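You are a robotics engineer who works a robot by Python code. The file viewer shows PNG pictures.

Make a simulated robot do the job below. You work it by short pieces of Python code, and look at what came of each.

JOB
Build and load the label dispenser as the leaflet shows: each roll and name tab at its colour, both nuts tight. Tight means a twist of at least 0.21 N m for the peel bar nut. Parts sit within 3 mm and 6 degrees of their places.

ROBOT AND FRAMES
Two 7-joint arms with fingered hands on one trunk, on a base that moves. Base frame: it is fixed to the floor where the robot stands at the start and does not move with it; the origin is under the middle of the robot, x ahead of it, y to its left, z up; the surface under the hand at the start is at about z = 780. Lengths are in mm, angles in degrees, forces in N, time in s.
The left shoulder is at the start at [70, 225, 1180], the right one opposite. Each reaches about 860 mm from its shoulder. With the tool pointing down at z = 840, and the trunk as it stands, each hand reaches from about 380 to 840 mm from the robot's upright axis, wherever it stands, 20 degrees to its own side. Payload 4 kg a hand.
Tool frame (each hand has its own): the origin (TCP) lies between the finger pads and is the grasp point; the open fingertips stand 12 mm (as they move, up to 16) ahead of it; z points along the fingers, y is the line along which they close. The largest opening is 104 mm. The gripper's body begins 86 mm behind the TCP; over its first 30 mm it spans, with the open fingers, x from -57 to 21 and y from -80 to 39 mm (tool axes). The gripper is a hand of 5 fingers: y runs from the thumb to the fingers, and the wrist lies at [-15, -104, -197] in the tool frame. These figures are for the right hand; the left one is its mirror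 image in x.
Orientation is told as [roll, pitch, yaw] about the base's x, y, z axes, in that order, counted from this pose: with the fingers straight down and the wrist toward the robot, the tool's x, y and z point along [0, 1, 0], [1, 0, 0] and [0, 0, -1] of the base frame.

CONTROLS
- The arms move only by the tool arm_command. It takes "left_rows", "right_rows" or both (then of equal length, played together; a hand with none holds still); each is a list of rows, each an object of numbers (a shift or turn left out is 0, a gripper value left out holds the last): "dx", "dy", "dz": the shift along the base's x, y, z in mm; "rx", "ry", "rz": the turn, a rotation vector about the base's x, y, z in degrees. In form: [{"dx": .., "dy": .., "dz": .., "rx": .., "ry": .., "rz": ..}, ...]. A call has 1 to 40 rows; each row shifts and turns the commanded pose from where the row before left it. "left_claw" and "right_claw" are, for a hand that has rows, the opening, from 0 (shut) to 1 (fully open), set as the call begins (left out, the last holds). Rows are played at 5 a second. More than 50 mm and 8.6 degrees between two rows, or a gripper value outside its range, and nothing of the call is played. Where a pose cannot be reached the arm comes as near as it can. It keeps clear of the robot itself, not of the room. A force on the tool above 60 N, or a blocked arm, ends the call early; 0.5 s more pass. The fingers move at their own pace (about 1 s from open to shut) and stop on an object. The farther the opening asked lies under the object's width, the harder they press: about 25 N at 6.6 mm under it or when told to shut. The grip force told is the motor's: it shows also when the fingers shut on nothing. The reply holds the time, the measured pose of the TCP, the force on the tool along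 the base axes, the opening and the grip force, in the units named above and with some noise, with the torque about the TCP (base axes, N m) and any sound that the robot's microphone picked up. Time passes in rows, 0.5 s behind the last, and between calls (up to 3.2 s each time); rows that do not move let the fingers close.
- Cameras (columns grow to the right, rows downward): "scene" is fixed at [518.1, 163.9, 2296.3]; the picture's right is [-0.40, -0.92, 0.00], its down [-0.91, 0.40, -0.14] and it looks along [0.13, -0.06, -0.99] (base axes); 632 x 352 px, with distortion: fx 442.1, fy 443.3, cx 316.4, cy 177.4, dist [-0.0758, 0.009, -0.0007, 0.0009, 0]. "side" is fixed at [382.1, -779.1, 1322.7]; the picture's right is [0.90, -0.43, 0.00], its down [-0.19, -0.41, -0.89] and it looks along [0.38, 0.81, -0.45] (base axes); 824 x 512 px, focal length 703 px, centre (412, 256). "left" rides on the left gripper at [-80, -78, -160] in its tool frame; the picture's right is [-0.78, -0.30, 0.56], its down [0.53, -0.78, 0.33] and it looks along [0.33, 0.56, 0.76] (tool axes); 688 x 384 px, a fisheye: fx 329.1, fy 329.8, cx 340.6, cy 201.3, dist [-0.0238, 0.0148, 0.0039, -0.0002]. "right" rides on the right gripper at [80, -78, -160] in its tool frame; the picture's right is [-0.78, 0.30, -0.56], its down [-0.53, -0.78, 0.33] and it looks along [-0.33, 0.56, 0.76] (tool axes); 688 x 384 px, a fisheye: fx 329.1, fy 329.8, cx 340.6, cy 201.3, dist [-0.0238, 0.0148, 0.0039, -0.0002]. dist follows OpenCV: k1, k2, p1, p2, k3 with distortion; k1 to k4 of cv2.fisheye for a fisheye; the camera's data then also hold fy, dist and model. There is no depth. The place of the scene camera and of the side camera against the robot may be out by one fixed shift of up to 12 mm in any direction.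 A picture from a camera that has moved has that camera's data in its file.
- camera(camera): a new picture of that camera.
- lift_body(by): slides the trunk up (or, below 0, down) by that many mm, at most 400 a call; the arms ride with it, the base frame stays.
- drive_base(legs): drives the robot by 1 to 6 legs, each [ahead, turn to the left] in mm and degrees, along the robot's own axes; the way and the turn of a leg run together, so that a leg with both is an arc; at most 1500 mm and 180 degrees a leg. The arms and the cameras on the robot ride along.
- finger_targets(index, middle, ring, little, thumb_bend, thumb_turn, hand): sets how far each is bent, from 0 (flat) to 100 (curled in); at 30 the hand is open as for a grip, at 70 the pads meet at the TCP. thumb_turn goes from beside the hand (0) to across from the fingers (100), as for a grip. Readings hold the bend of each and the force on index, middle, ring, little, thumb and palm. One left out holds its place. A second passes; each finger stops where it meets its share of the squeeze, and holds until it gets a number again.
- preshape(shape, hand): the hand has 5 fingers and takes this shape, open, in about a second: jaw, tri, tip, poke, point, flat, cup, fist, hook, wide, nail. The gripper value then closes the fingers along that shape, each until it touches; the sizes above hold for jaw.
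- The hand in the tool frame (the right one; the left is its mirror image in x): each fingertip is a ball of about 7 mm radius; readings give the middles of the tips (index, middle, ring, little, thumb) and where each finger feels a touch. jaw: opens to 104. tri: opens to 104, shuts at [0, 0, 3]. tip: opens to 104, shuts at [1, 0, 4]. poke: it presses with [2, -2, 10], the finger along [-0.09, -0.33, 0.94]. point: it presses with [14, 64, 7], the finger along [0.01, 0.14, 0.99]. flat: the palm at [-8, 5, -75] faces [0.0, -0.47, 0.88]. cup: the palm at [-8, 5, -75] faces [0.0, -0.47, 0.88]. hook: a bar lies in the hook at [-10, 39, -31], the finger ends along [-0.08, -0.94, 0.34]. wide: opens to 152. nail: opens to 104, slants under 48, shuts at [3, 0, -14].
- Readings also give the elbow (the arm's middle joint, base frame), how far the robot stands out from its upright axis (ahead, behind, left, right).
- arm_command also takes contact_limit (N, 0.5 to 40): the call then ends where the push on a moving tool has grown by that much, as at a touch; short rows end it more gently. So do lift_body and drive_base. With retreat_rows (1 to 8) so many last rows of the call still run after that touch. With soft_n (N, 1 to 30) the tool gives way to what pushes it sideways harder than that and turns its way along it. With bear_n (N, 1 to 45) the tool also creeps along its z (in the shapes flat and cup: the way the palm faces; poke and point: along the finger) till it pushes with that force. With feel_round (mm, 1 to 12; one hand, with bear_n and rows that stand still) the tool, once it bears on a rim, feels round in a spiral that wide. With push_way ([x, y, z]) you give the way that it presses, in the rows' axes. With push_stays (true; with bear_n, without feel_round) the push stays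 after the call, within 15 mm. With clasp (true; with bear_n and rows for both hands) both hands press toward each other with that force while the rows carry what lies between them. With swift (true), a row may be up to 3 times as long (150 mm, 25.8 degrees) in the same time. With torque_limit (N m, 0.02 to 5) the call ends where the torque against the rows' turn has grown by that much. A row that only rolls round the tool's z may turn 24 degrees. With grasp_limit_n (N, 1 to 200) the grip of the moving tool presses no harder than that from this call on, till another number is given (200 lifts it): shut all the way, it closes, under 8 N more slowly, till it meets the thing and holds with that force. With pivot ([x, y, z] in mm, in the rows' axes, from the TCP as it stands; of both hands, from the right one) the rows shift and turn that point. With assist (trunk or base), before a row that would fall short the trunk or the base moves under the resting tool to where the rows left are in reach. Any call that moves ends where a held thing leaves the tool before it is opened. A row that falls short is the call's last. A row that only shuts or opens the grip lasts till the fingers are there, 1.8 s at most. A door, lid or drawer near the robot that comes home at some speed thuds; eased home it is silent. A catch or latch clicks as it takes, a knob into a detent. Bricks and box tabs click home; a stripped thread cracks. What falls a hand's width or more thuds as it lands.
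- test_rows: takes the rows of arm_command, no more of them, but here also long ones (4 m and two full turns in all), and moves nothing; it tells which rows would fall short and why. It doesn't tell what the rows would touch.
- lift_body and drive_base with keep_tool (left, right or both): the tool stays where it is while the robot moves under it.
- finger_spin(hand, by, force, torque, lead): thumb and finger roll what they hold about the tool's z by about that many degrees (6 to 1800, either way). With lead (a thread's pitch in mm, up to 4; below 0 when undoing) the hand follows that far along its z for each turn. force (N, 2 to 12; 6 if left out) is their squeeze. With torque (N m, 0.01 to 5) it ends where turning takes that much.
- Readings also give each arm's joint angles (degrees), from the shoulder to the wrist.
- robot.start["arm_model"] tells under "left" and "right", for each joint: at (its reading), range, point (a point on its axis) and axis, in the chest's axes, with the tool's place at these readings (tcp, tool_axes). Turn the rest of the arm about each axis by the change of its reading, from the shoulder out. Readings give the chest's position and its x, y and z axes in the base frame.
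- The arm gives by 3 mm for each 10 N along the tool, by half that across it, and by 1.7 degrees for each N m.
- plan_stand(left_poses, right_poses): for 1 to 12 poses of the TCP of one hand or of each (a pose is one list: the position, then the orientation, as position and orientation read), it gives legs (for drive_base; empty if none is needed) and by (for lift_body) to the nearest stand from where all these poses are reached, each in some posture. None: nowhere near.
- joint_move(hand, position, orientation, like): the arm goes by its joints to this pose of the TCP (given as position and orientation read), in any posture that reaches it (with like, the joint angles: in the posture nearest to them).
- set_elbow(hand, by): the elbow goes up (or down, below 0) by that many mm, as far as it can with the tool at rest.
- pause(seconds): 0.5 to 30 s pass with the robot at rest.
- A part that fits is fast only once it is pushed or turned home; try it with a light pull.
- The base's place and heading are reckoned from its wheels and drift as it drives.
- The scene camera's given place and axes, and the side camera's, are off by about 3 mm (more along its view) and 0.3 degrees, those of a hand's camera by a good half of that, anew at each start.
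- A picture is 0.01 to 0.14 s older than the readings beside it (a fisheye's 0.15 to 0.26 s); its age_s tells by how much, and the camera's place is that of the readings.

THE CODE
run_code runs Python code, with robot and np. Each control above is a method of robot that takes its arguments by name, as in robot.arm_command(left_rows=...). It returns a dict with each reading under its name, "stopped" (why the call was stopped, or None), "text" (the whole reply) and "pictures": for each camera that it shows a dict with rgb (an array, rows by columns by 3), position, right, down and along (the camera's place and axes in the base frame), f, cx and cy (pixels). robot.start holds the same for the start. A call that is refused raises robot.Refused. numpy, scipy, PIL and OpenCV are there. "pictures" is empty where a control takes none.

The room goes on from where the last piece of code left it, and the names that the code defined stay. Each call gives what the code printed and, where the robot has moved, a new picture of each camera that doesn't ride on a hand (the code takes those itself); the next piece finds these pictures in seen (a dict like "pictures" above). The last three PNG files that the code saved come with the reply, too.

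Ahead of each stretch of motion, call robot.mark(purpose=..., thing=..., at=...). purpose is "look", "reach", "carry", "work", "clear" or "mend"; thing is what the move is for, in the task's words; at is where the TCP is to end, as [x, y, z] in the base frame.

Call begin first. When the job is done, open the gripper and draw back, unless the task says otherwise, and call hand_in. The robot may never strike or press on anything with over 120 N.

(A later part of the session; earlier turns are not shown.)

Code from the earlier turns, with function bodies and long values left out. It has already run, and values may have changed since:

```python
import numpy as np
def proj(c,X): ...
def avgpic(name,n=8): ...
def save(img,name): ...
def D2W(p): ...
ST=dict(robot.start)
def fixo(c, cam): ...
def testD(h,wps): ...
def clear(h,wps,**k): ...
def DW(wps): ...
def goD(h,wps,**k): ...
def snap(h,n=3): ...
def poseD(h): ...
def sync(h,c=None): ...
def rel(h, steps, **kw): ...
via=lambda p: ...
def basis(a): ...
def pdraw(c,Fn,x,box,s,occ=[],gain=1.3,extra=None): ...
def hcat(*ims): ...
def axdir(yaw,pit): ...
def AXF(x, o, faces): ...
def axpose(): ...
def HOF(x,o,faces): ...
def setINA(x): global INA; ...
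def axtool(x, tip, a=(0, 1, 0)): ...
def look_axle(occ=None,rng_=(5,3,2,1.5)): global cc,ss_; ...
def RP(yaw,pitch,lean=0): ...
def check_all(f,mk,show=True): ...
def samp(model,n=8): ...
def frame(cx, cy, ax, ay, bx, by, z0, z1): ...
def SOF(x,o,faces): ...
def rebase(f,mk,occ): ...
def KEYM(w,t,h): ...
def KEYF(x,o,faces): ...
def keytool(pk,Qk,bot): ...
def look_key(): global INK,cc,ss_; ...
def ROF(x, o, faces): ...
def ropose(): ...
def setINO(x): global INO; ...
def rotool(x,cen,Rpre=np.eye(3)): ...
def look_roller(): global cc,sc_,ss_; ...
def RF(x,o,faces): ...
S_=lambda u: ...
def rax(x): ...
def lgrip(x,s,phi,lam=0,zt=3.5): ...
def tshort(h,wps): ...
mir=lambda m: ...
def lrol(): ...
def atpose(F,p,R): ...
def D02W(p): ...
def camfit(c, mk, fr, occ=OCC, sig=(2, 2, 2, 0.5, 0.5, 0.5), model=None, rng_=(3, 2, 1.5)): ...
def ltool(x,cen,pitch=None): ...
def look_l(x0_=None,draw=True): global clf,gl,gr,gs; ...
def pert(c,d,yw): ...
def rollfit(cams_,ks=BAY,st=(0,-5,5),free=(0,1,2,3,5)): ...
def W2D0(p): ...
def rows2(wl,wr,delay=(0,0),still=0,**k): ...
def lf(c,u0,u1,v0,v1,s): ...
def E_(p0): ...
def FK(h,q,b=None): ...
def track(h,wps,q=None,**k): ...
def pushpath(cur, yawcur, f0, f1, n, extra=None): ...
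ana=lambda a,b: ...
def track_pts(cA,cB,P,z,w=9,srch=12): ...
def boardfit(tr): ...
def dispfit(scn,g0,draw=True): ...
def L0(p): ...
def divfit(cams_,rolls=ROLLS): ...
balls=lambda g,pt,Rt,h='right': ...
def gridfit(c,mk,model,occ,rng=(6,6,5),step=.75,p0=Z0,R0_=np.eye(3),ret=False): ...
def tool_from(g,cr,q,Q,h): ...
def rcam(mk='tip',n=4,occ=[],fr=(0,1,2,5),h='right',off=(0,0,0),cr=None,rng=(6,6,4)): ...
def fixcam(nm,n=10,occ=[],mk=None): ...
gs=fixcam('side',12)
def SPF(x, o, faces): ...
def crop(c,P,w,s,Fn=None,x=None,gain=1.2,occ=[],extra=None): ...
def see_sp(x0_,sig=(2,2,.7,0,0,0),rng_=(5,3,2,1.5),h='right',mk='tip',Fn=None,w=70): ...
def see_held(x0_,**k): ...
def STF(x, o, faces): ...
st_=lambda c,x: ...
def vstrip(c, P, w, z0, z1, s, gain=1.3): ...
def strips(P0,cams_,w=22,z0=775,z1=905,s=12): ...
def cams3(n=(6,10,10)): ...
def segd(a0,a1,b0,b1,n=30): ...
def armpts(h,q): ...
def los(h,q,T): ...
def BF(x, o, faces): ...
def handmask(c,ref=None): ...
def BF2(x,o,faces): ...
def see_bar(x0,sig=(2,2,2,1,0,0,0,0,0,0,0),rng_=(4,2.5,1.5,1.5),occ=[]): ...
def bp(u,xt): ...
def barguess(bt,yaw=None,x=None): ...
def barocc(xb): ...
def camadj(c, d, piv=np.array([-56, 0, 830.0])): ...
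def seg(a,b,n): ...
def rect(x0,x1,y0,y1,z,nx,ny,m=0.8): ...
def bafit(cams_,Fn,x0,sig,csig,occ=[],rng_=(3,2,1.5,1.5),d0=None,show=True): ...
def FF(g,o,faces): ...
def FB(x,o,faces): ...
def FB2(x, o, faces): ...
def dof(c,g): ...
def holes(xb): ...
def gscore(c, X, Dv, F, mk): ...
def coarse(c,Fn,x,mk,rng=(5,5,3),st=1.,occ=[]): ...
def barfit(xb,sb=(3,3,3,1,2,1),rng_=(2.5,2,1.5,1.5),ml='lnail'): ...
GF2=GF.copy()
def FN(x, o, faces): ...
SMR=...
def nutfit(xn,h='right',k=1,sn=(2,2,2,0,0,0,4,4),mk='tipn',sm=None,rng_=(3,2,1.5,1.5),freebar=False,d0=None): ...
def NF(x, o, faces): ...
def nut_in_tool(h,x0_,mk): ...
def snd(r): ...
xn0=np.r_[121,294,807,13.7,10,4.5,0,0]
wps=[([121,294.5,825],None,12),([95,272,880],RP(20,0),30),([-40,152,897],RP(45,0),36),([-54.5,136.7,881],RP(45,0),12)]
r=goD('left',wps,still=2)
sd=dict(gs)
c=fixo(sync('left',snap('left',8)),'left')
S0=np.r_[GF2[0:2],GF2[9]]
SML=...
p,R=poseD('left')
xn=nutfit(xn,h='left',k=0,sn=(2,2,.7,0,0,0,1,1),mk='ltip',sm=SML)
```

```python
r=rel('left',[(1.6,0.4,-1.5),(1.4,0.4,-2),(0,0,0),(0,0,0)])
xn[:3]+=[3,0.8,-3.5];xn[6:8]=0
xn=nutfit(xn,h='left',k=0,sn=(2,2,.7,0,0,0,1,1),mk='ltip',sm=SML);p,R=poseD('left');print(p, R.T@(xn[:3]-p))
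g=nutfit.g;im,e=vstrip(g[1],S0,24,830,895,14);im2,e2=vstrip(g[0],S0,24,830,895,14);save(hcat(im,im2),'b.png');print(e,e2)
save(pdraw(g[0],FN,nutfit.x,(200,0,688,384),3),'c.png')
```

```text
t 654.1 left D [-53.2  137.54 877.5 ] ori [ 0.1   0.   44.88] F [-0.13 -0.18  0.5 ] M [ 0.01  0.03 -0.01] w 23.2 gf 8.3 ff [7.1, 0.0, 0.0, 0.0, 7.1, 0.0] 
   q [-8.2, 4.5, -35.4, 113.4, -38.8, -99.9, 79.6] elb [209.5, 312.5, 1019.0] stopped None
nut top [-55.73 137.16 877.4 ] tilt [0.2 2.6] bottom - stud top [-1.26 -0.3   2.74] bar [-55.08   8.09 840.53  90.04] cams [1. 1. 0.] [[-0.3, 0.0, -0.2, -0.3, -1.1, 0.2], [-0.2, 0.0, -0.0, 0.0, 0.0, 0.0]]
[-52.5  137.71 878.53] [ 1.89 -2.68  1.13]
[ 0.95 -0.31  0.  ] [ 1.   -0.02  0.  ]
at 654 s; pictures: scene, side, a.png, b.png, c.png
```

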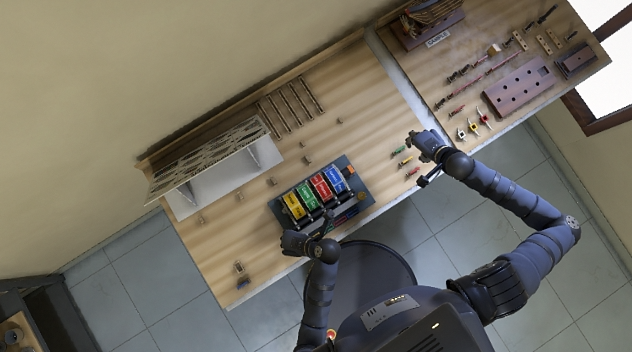

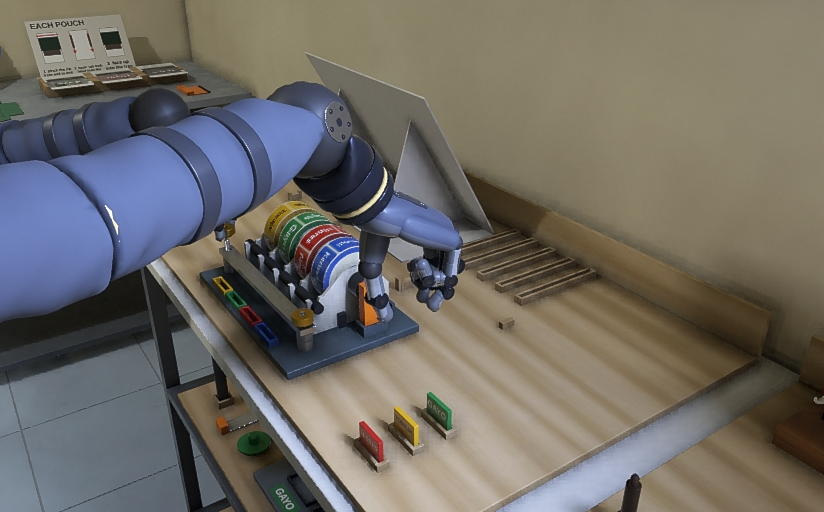

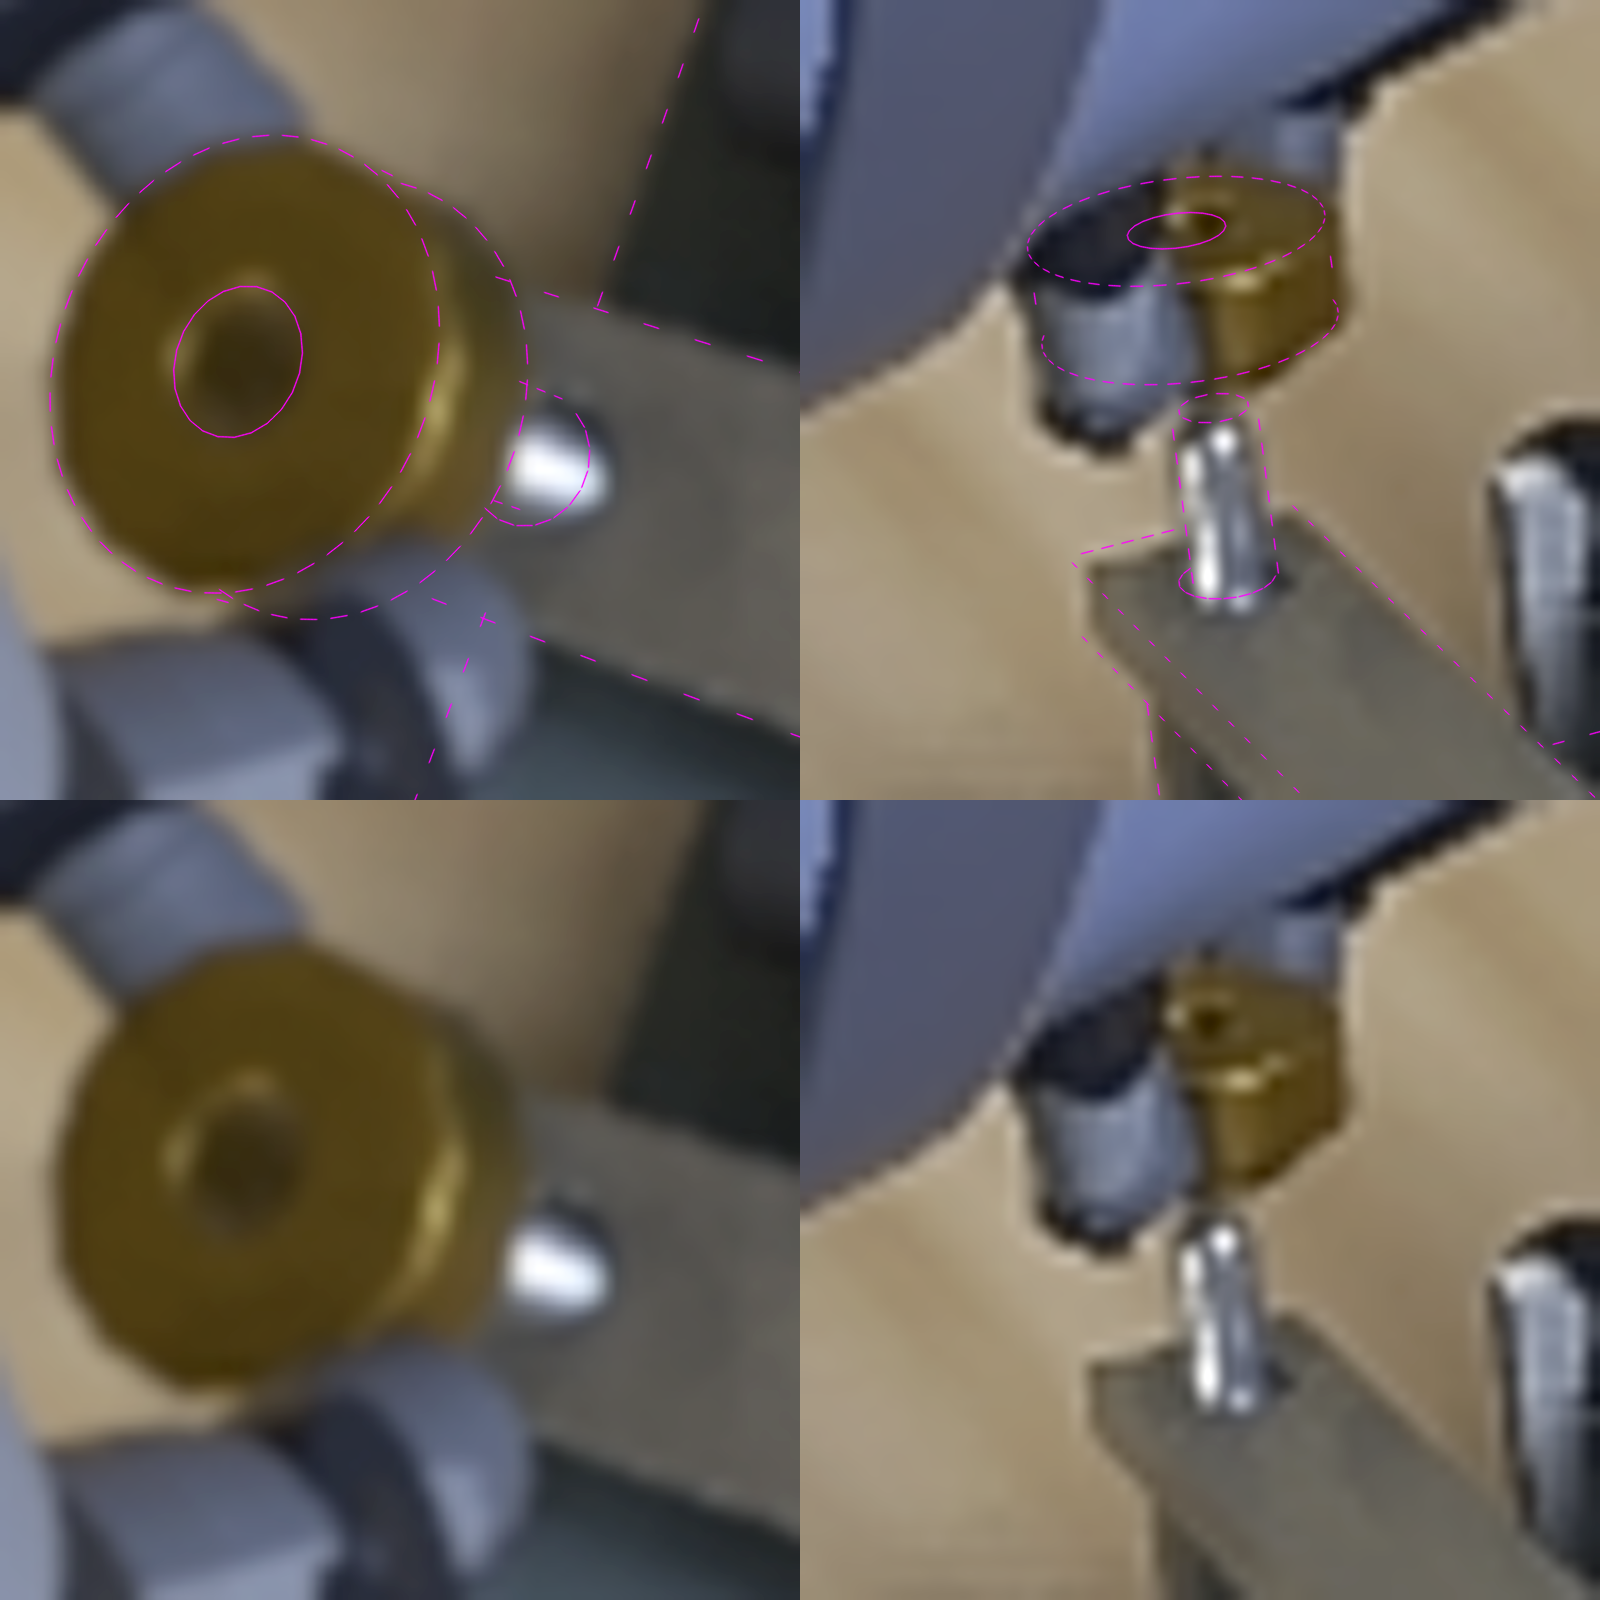

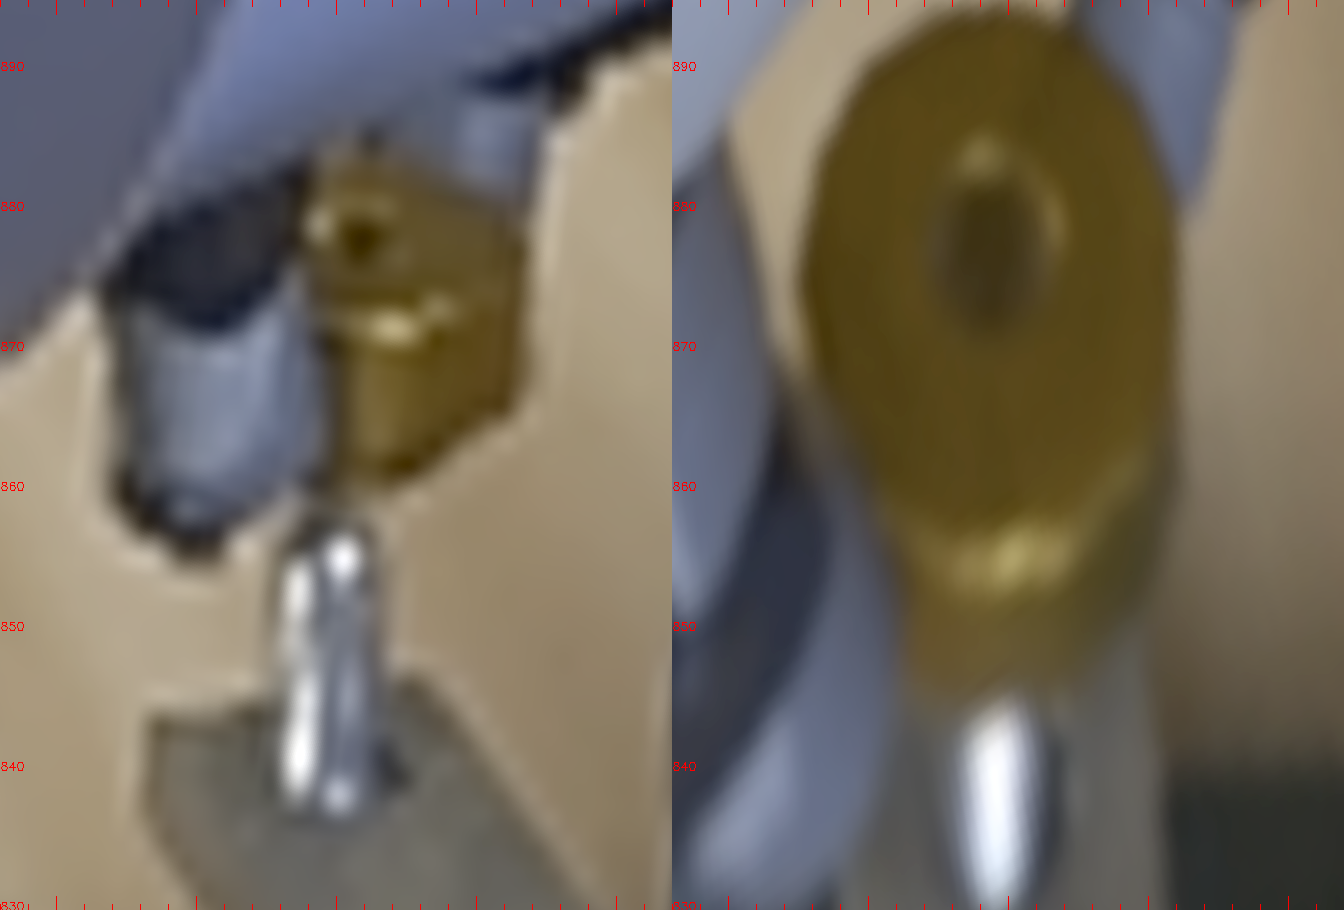

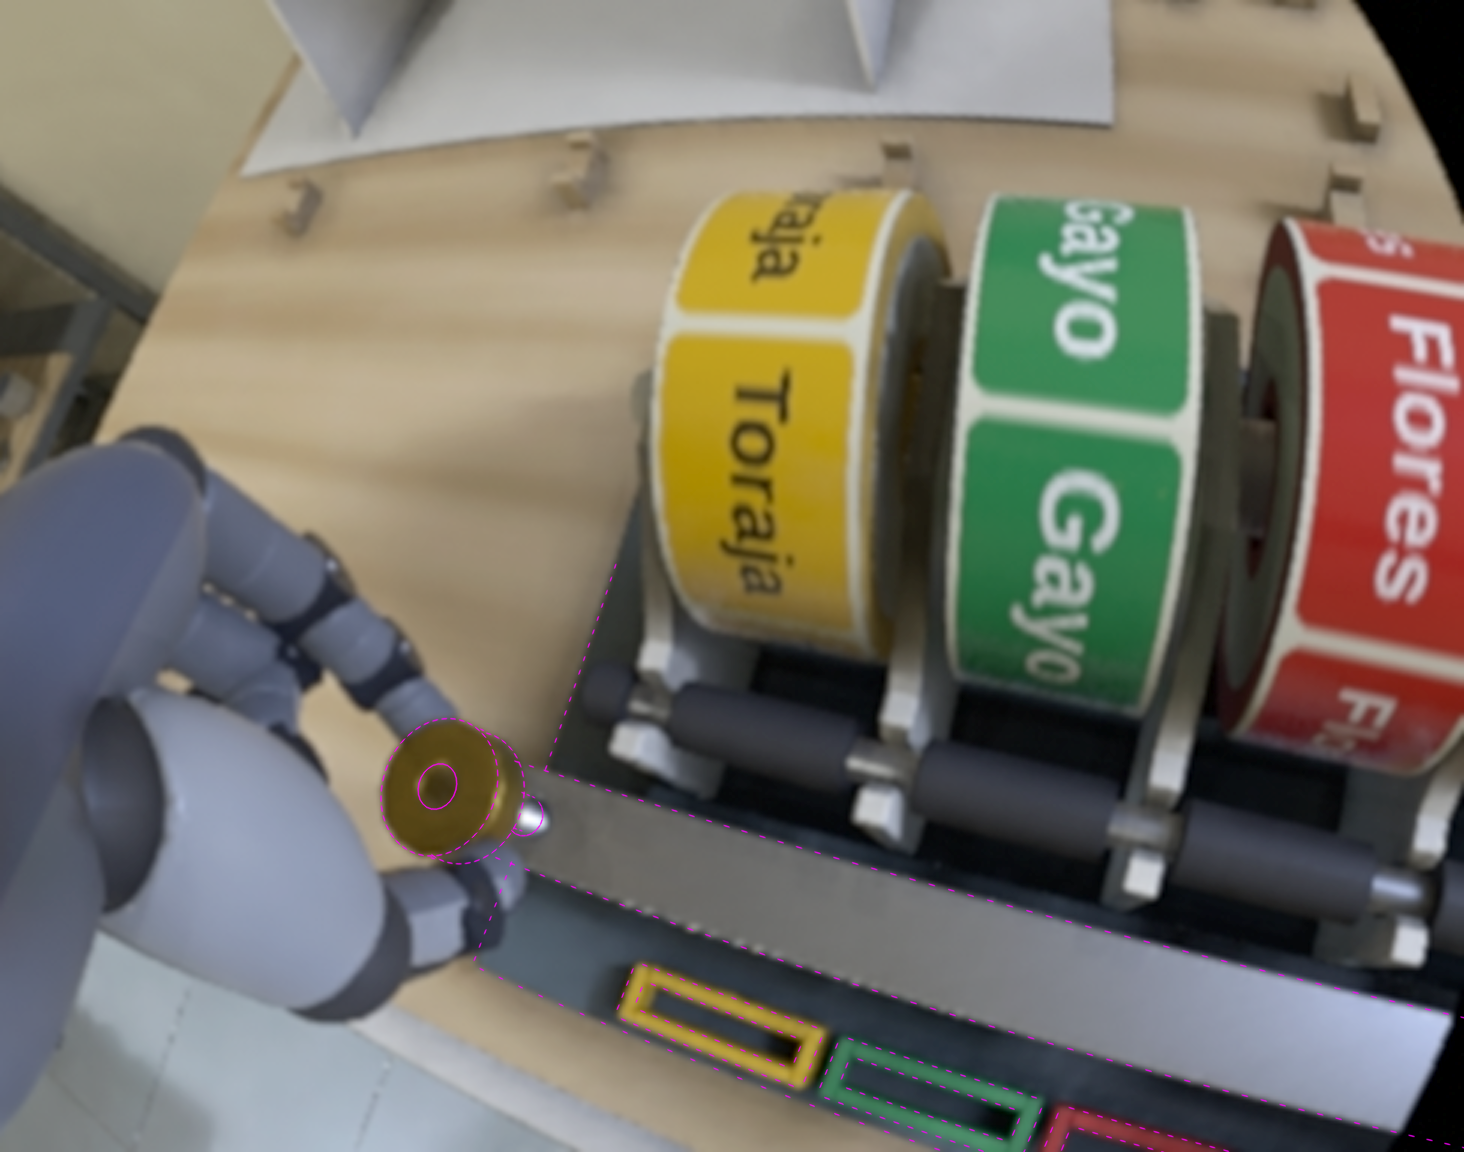

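```python
r=rel('left',[(0.3,0.8,-1.5)]+[(0,0,-1.5)]*5+[(0,0,-2)]*5,contact_limit=3);print(snd(r))
def lnut(dz=None):
    global xn
    p,R=poseD('left');xn=np.r_[p+[-2.5,-0.3,-0.3 if dz is None else dz],13.7,10,4.5,0,0]
    xn=nutfit(xn,h='left',k=0,sn=(2,2,1.5,0,0,0,1,1),mk='ltip',sm=SML);print(p)
    g=nutfit.g;im,e=vstrip(g[1],S0,24,825,885,14);im2,e2=vstrip(g[0],S0,24,825,885,14);save(hcat(im,im2),'b.png')
lnut()
```

```text
t 655.8 left D [-52.79 138.28 871.3 ] ori [ 0.1   0.   44.88] F [-0.56 -1.03 -0.9 ] M [ 0.03 -0.    0.02] w 23.5 gf 8.6 ff [6.7, 0.0, 0.0, 0.1, 7.6, 0.0] 
   q [-8.5, 4.6, -35.1, 112.5, -38.7, -98.9, 80.2] elb [206.7, 318.0, 1018.0] stopped stopped in row 6 (left hand): the force on the tool changed by as much as was asked; the commanded pose now lies on the row's line, as far along as the tool got
{}
nut top [-55.63 138.08 871.15] tilt [1.3 2.9] bottom - stud top [-1.46  0.53 -3.51] bar [-55.08   8.09 840.53  90.04] cams [2. 2. 0.] [[-0.3, -0.2, 0.8, -0.4, -1.1, 0.2], [-0.2, 0.0, -0.0, 0.0, 0.0, 0.0]]
[-52.79 138.28 871.3 ]
at 656 s; pictures: scene, side, a.png, b.png
```

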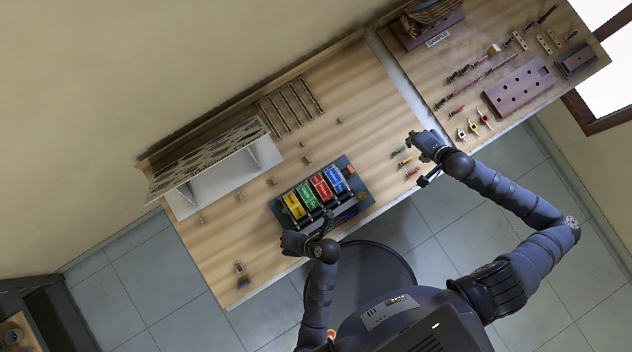

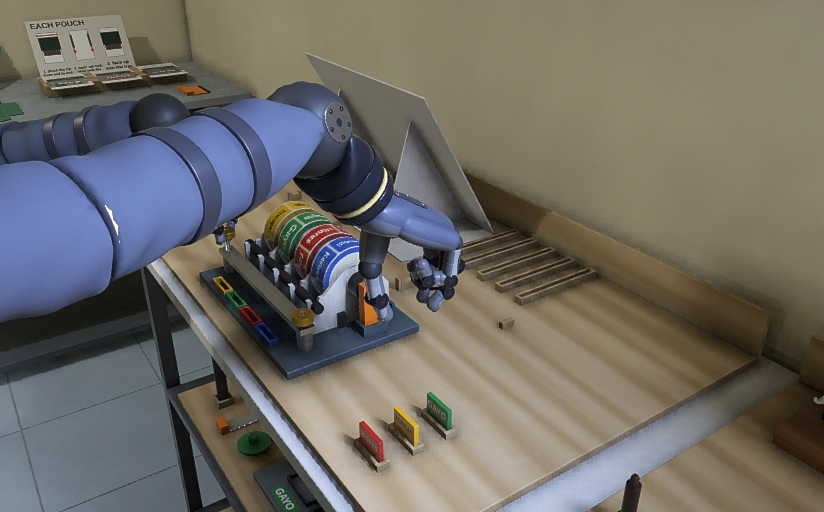

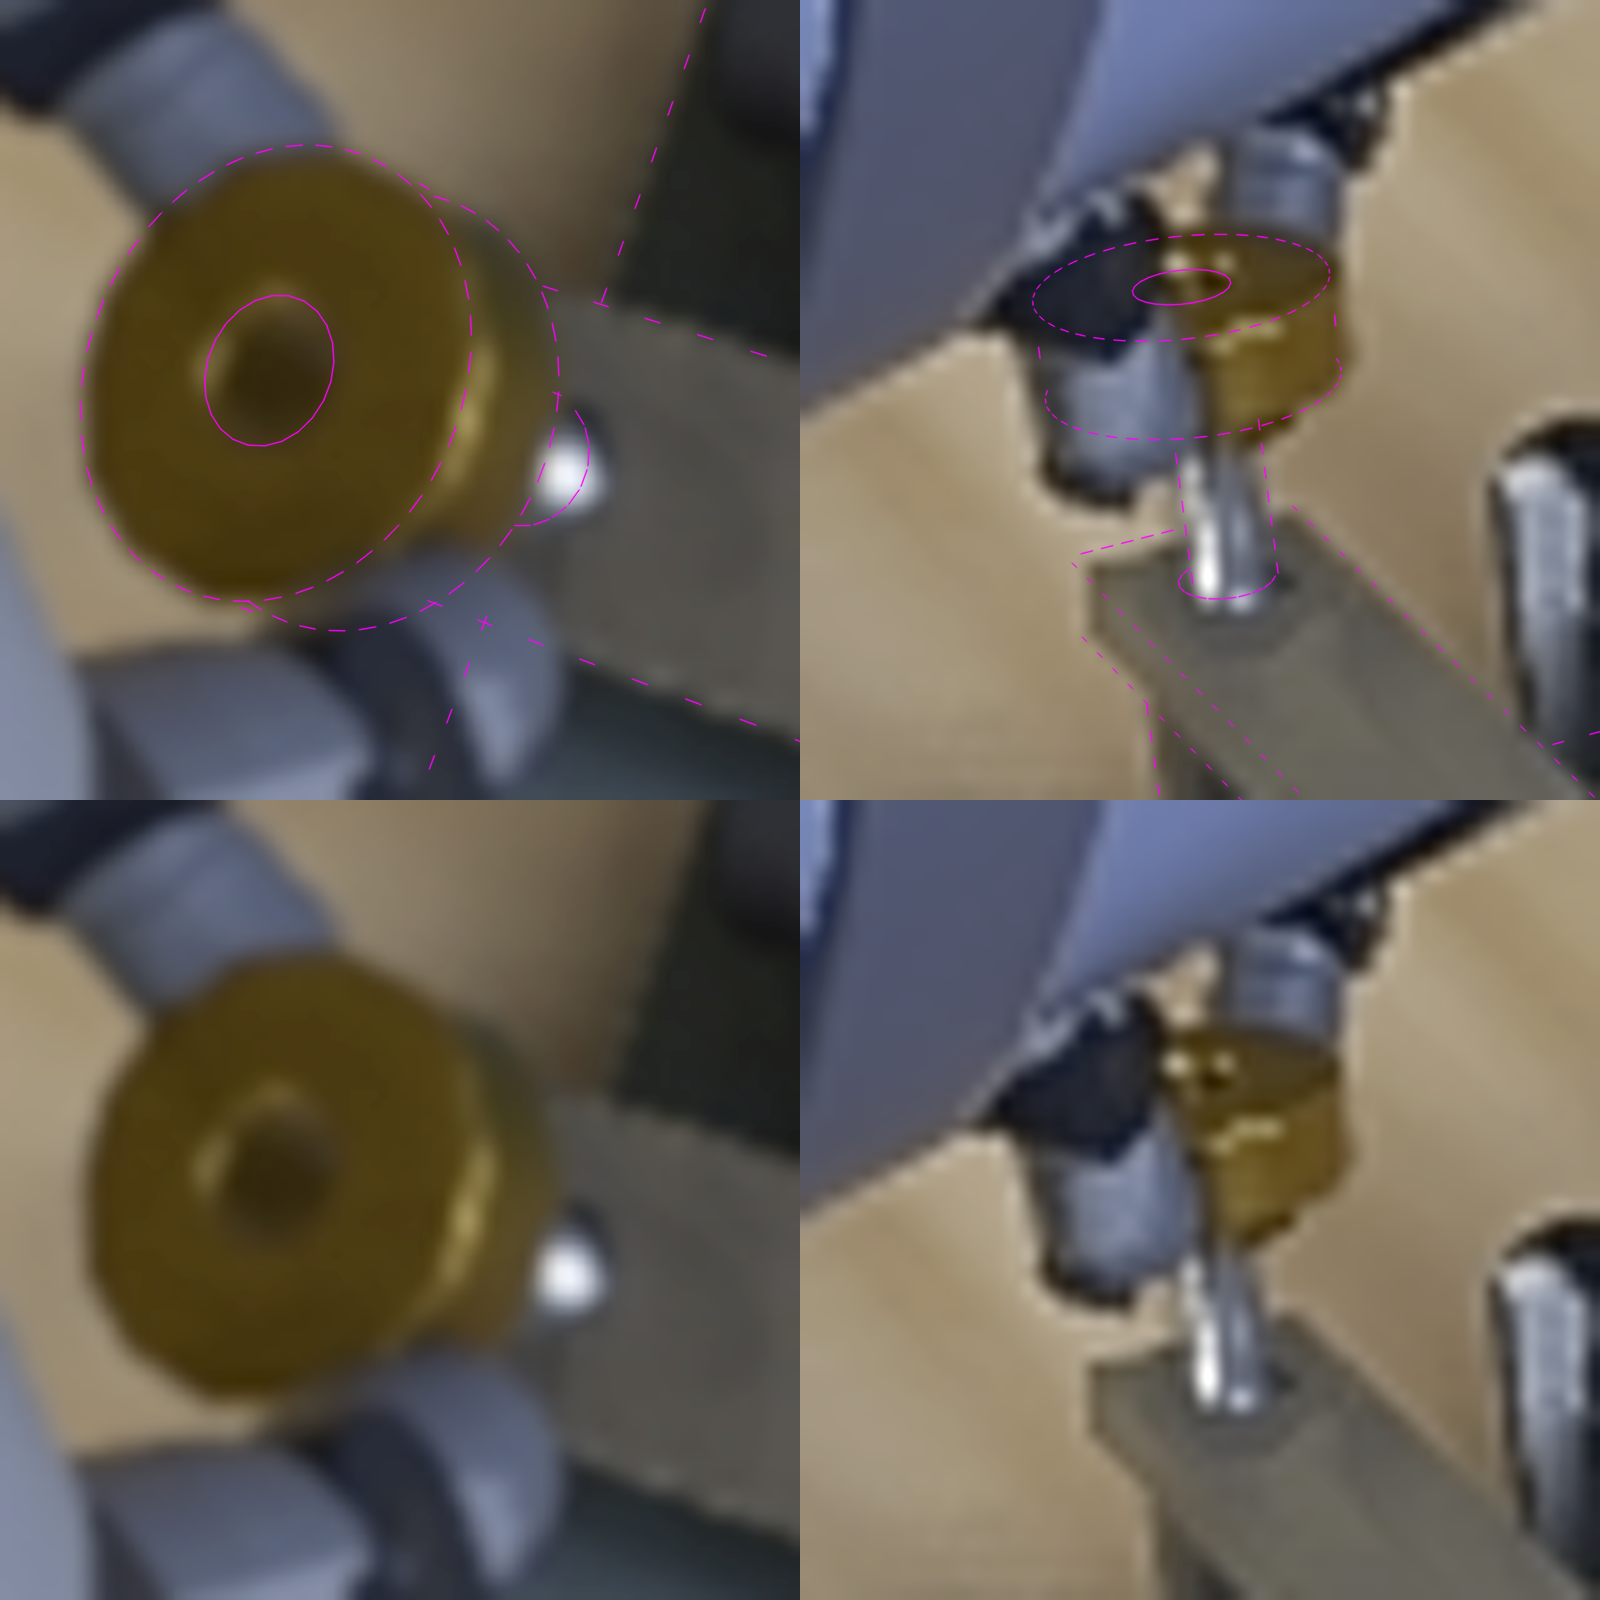

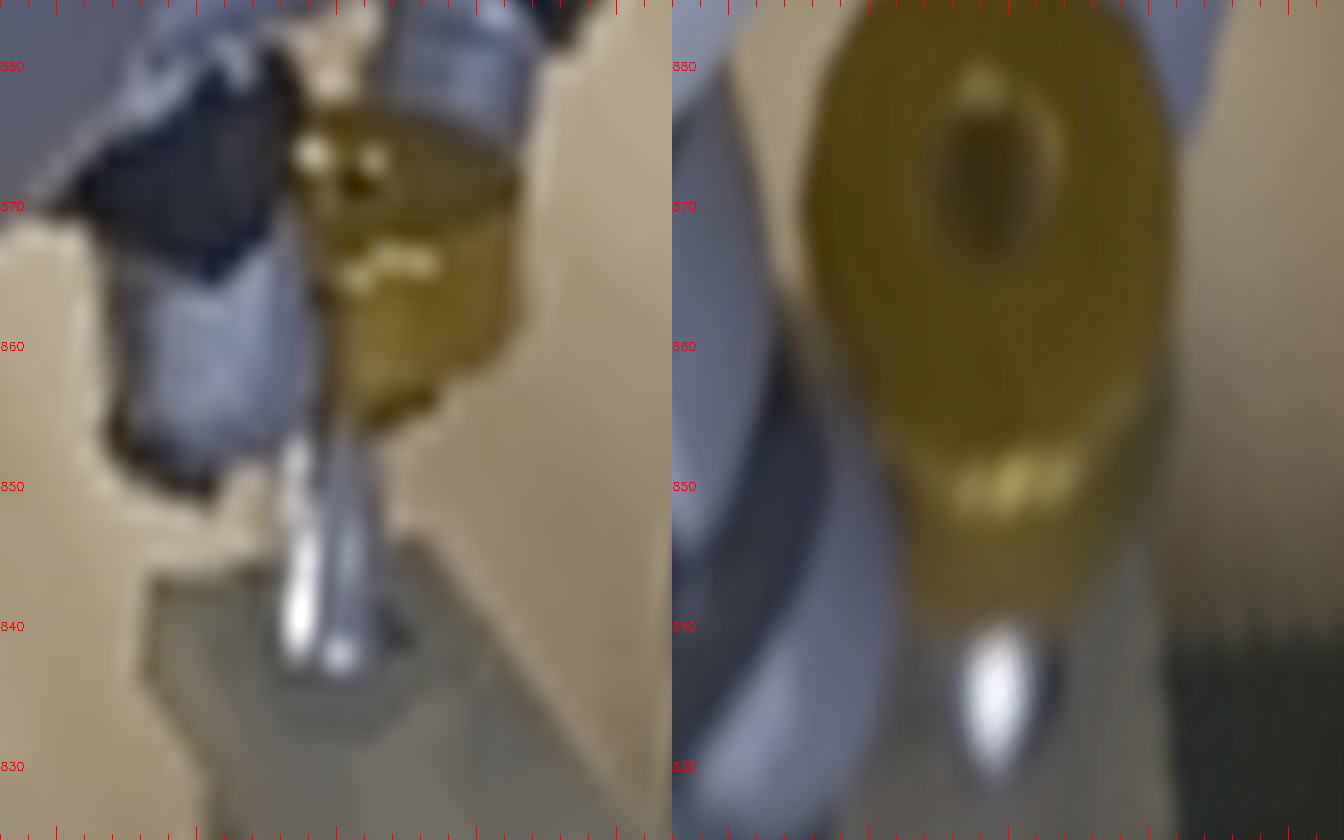

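```python
r=rel('left',[(-0.1,-0.4,0)]+[(0,0,0)]*9,bear_n=2.5);print(snd(r));print(r['text'][:600])
lnut()
```

```text
t 658.1 left D [-53.04 138.63 862.9 ] ori [ 0.1   0.   44.88] F [ 0.49 -0.07  0.  ] M [ 0.03 -0.02  0.  ] w 23.5 gf 7.8 ff [7.0, 0.1, 0.0, 0.1, 7.0, 0.1] 
   q [-8.8, 4.5, -35.1, 110.9, -38.8, -97.5, 81.3] elb [208.6, 316.4, 1020.6] stopped None
{}
time_s: 658.1
left_position: [537.8, 217.2, 862.9]
left_orientation: [0.1, 0.0, 53.2]
left_ft_force: [0.5, 0.0, 0.0]
left_mean force: [0.29, -0.04, -0.51]
left_moment: [0.03, -0.02, 0.0]
left_grip_width: 23.5
left_grip_force: 7.8
left_shape: tip
left_bend: [62.0, 100.0, 100.0, 100.0, 60.0, 100.0]
left_finger forces: [7.0, 0.1, 0.0, 0.1, 7.0, 0.1]
left_fingertips: [[-0.5, 16.4, 3.6], [8.5, -2.1, -57.8], [24.3, -4.1, -65.9], [37.4, -5.3, -70.4], [-1.0, -19.7, 1.5]]
left_touch: [[-1.4, 11.7, 4.8], -, -, -, [0.1, -14.3, 3.1]]
left_joint angles: [-8.8, 4.5, -35.1, 110.9, -38.8, -97.5, 81.3]
left_el
nut top [-55.73 139.25 860.07] tilt [-2.   1.3] bottom - stud top [ -0.65   2.17 -14.59] bar [-55.08   8.09 840.53  90.04] cams [0.  1.  1.5] [[0.0, -0.4, 0.7, -0.4, -1.0, 0.3], [-0.2, 0.0, -0.0, 0.0, 0.0, 0.0]]
[-53.04 138.63 862.9 ]
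at 658 s; pictures: scene, side, a.png, b.png
```

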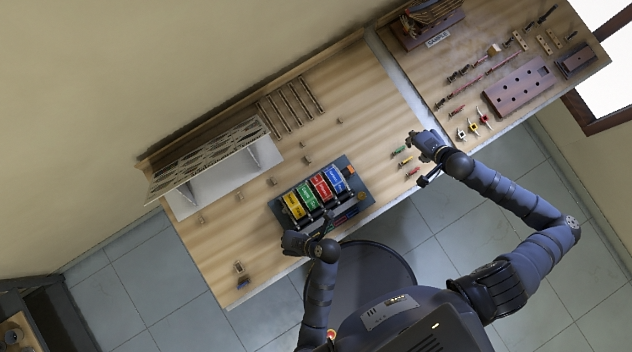

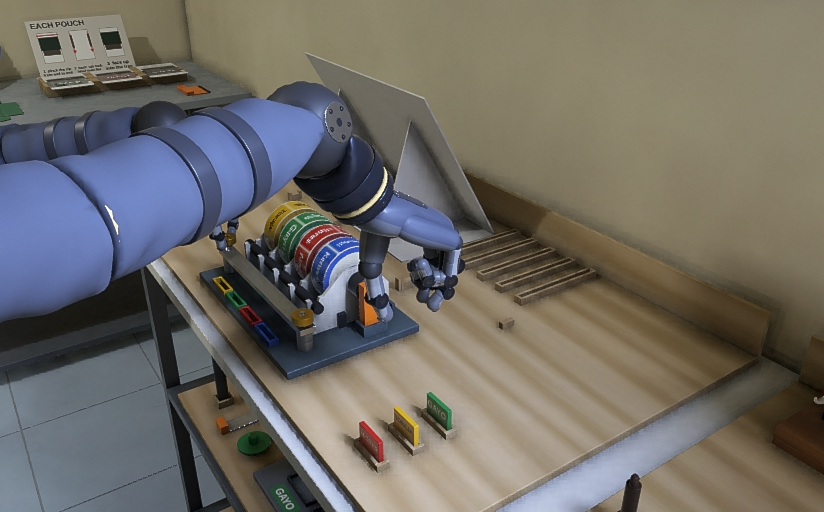

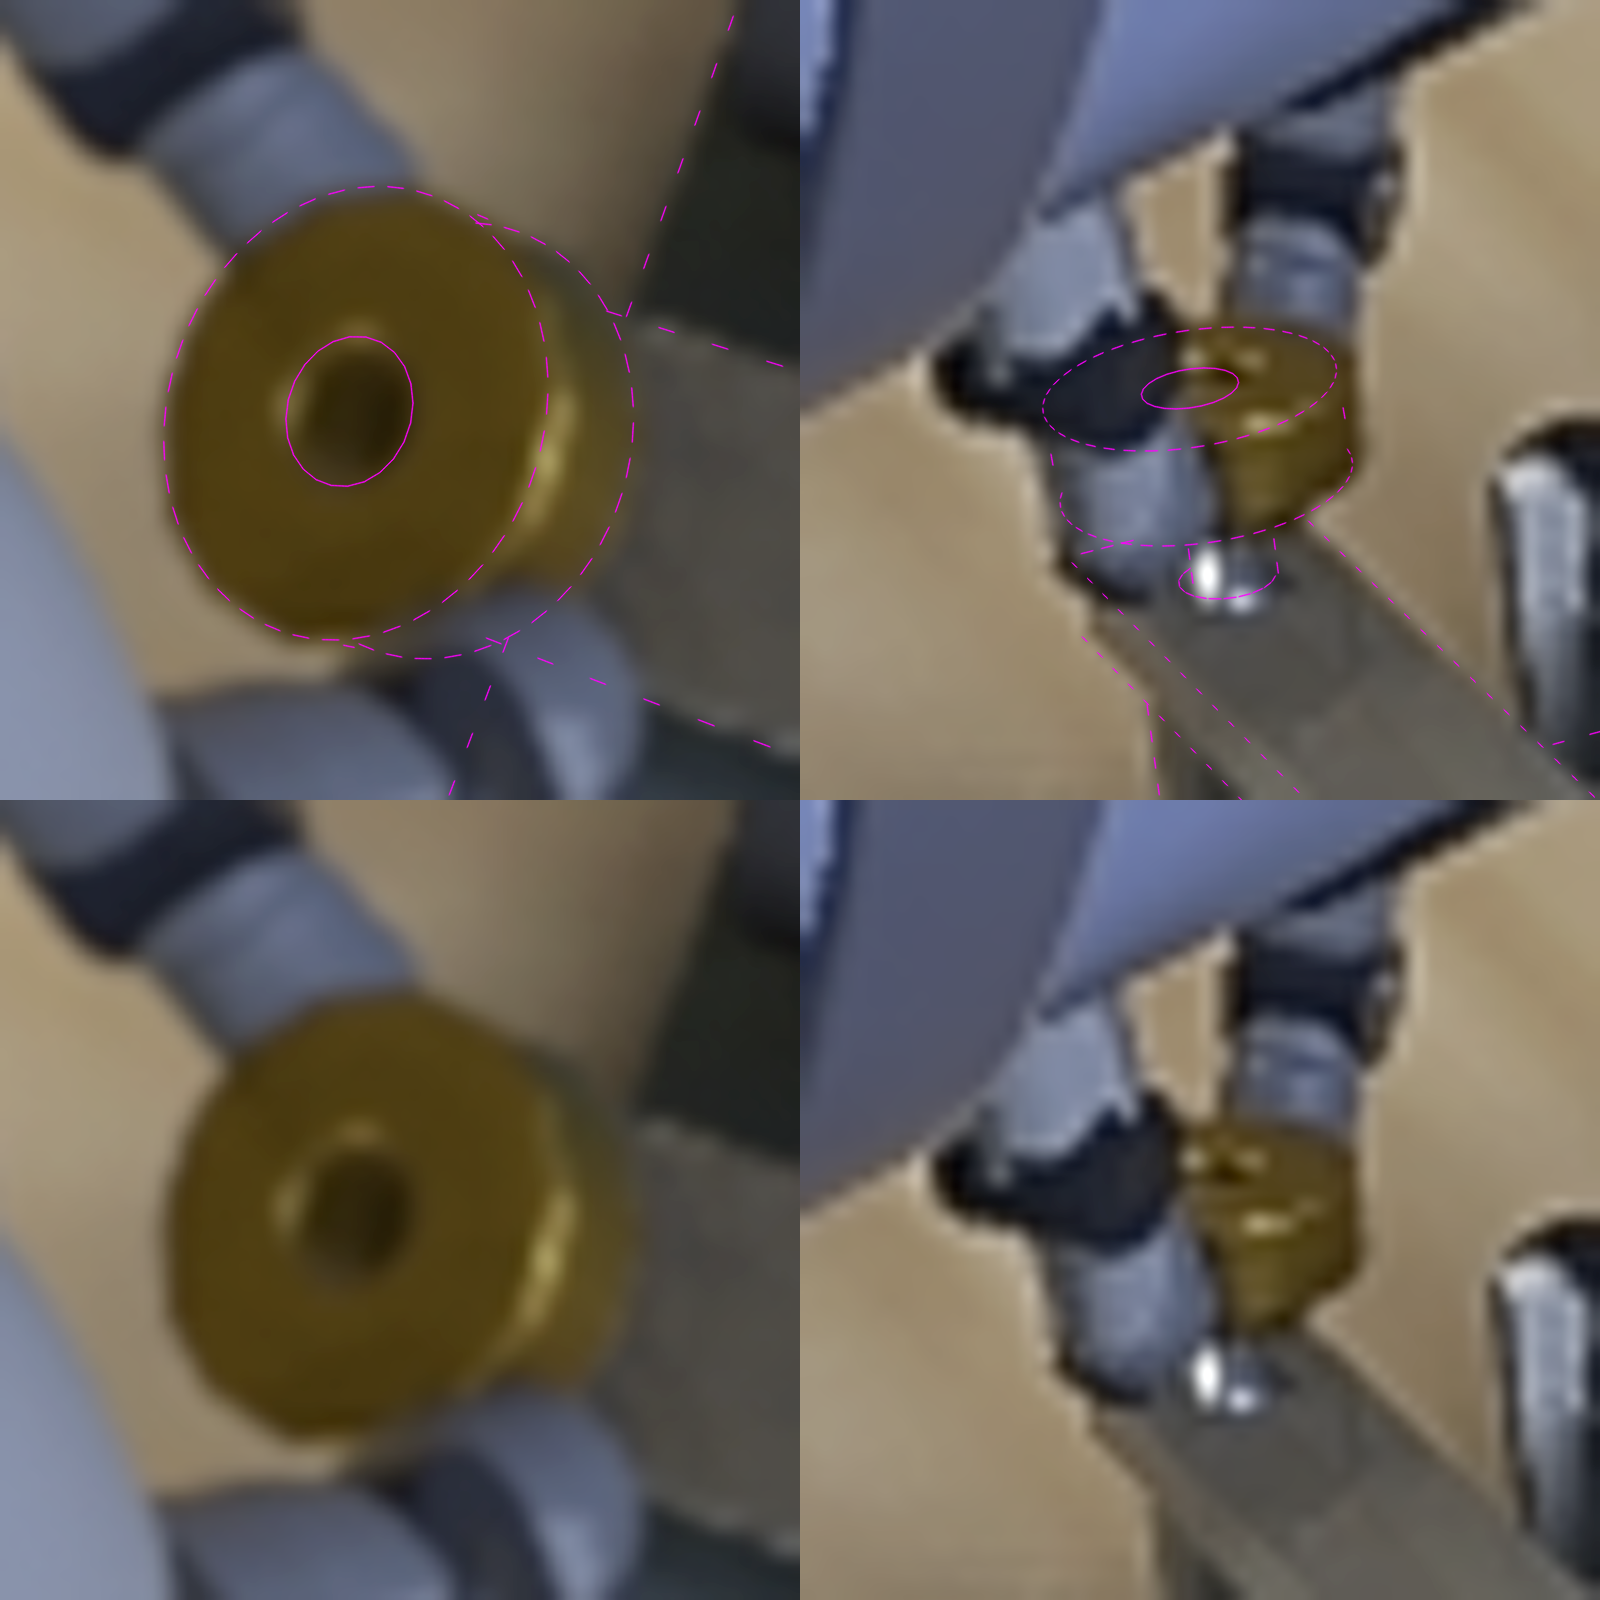

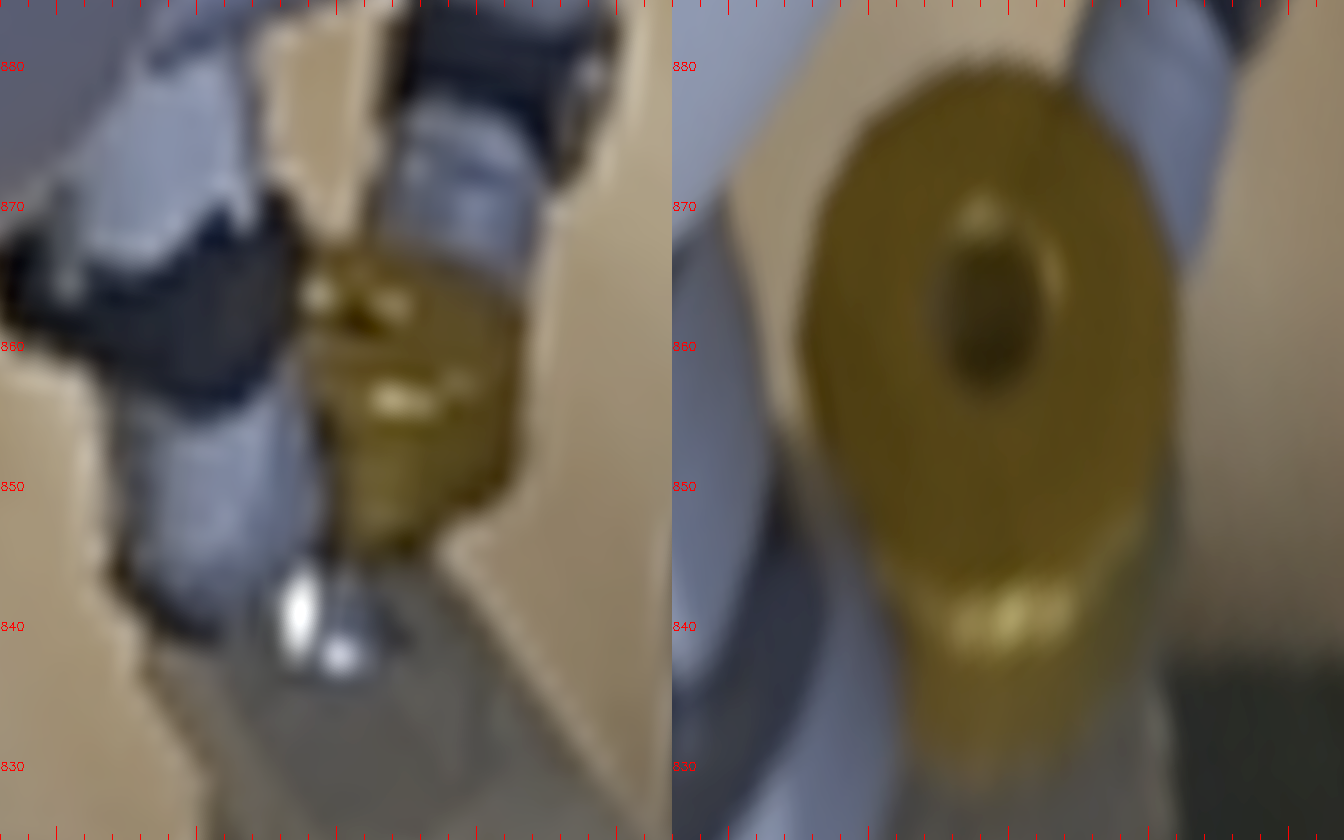

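```python
r=rel('left',[(0,0,0)]*8,bear_n=2.5);print(snd(r),r.get('left_mean force'))
lnut()
```

```text
t 659.8 left D [-53.57 138.5  857.9 ] ori [ 0.1  -0.1  44.98] F [-0.01 -0.1   2.4 ] M [-0.02 -0.03  0.  ] w 23.6 gf 8.3 ff [7.6, 0.0, 0.0, 0.1, 7.6, 0.0] 
   q [-8.9, 4.5, -35.1, 110.1, -38.8, -96.7, 81.8] elb [208.3, 315.1, 1020.6] stopped None
{} [0.15, -0.17, 0.5]
nut top [-56.26 137.19 856.85] tilt [-9.4  3.2] bottom - stud top [  0.9   -0.44 -17.81] bar [-55.08   8.09 840.53  90.04] cams [1. 2. 0.] [[0.3, -0.6, 0.7, -0.4, -1.0, 0.2], [-0.1, 0.0, -0.1, 0.0, 0.0, 0.0]]
[-53.57 138.5  857.9 ]
at 660 s; pictures: scene, side, a.png, b.png
```

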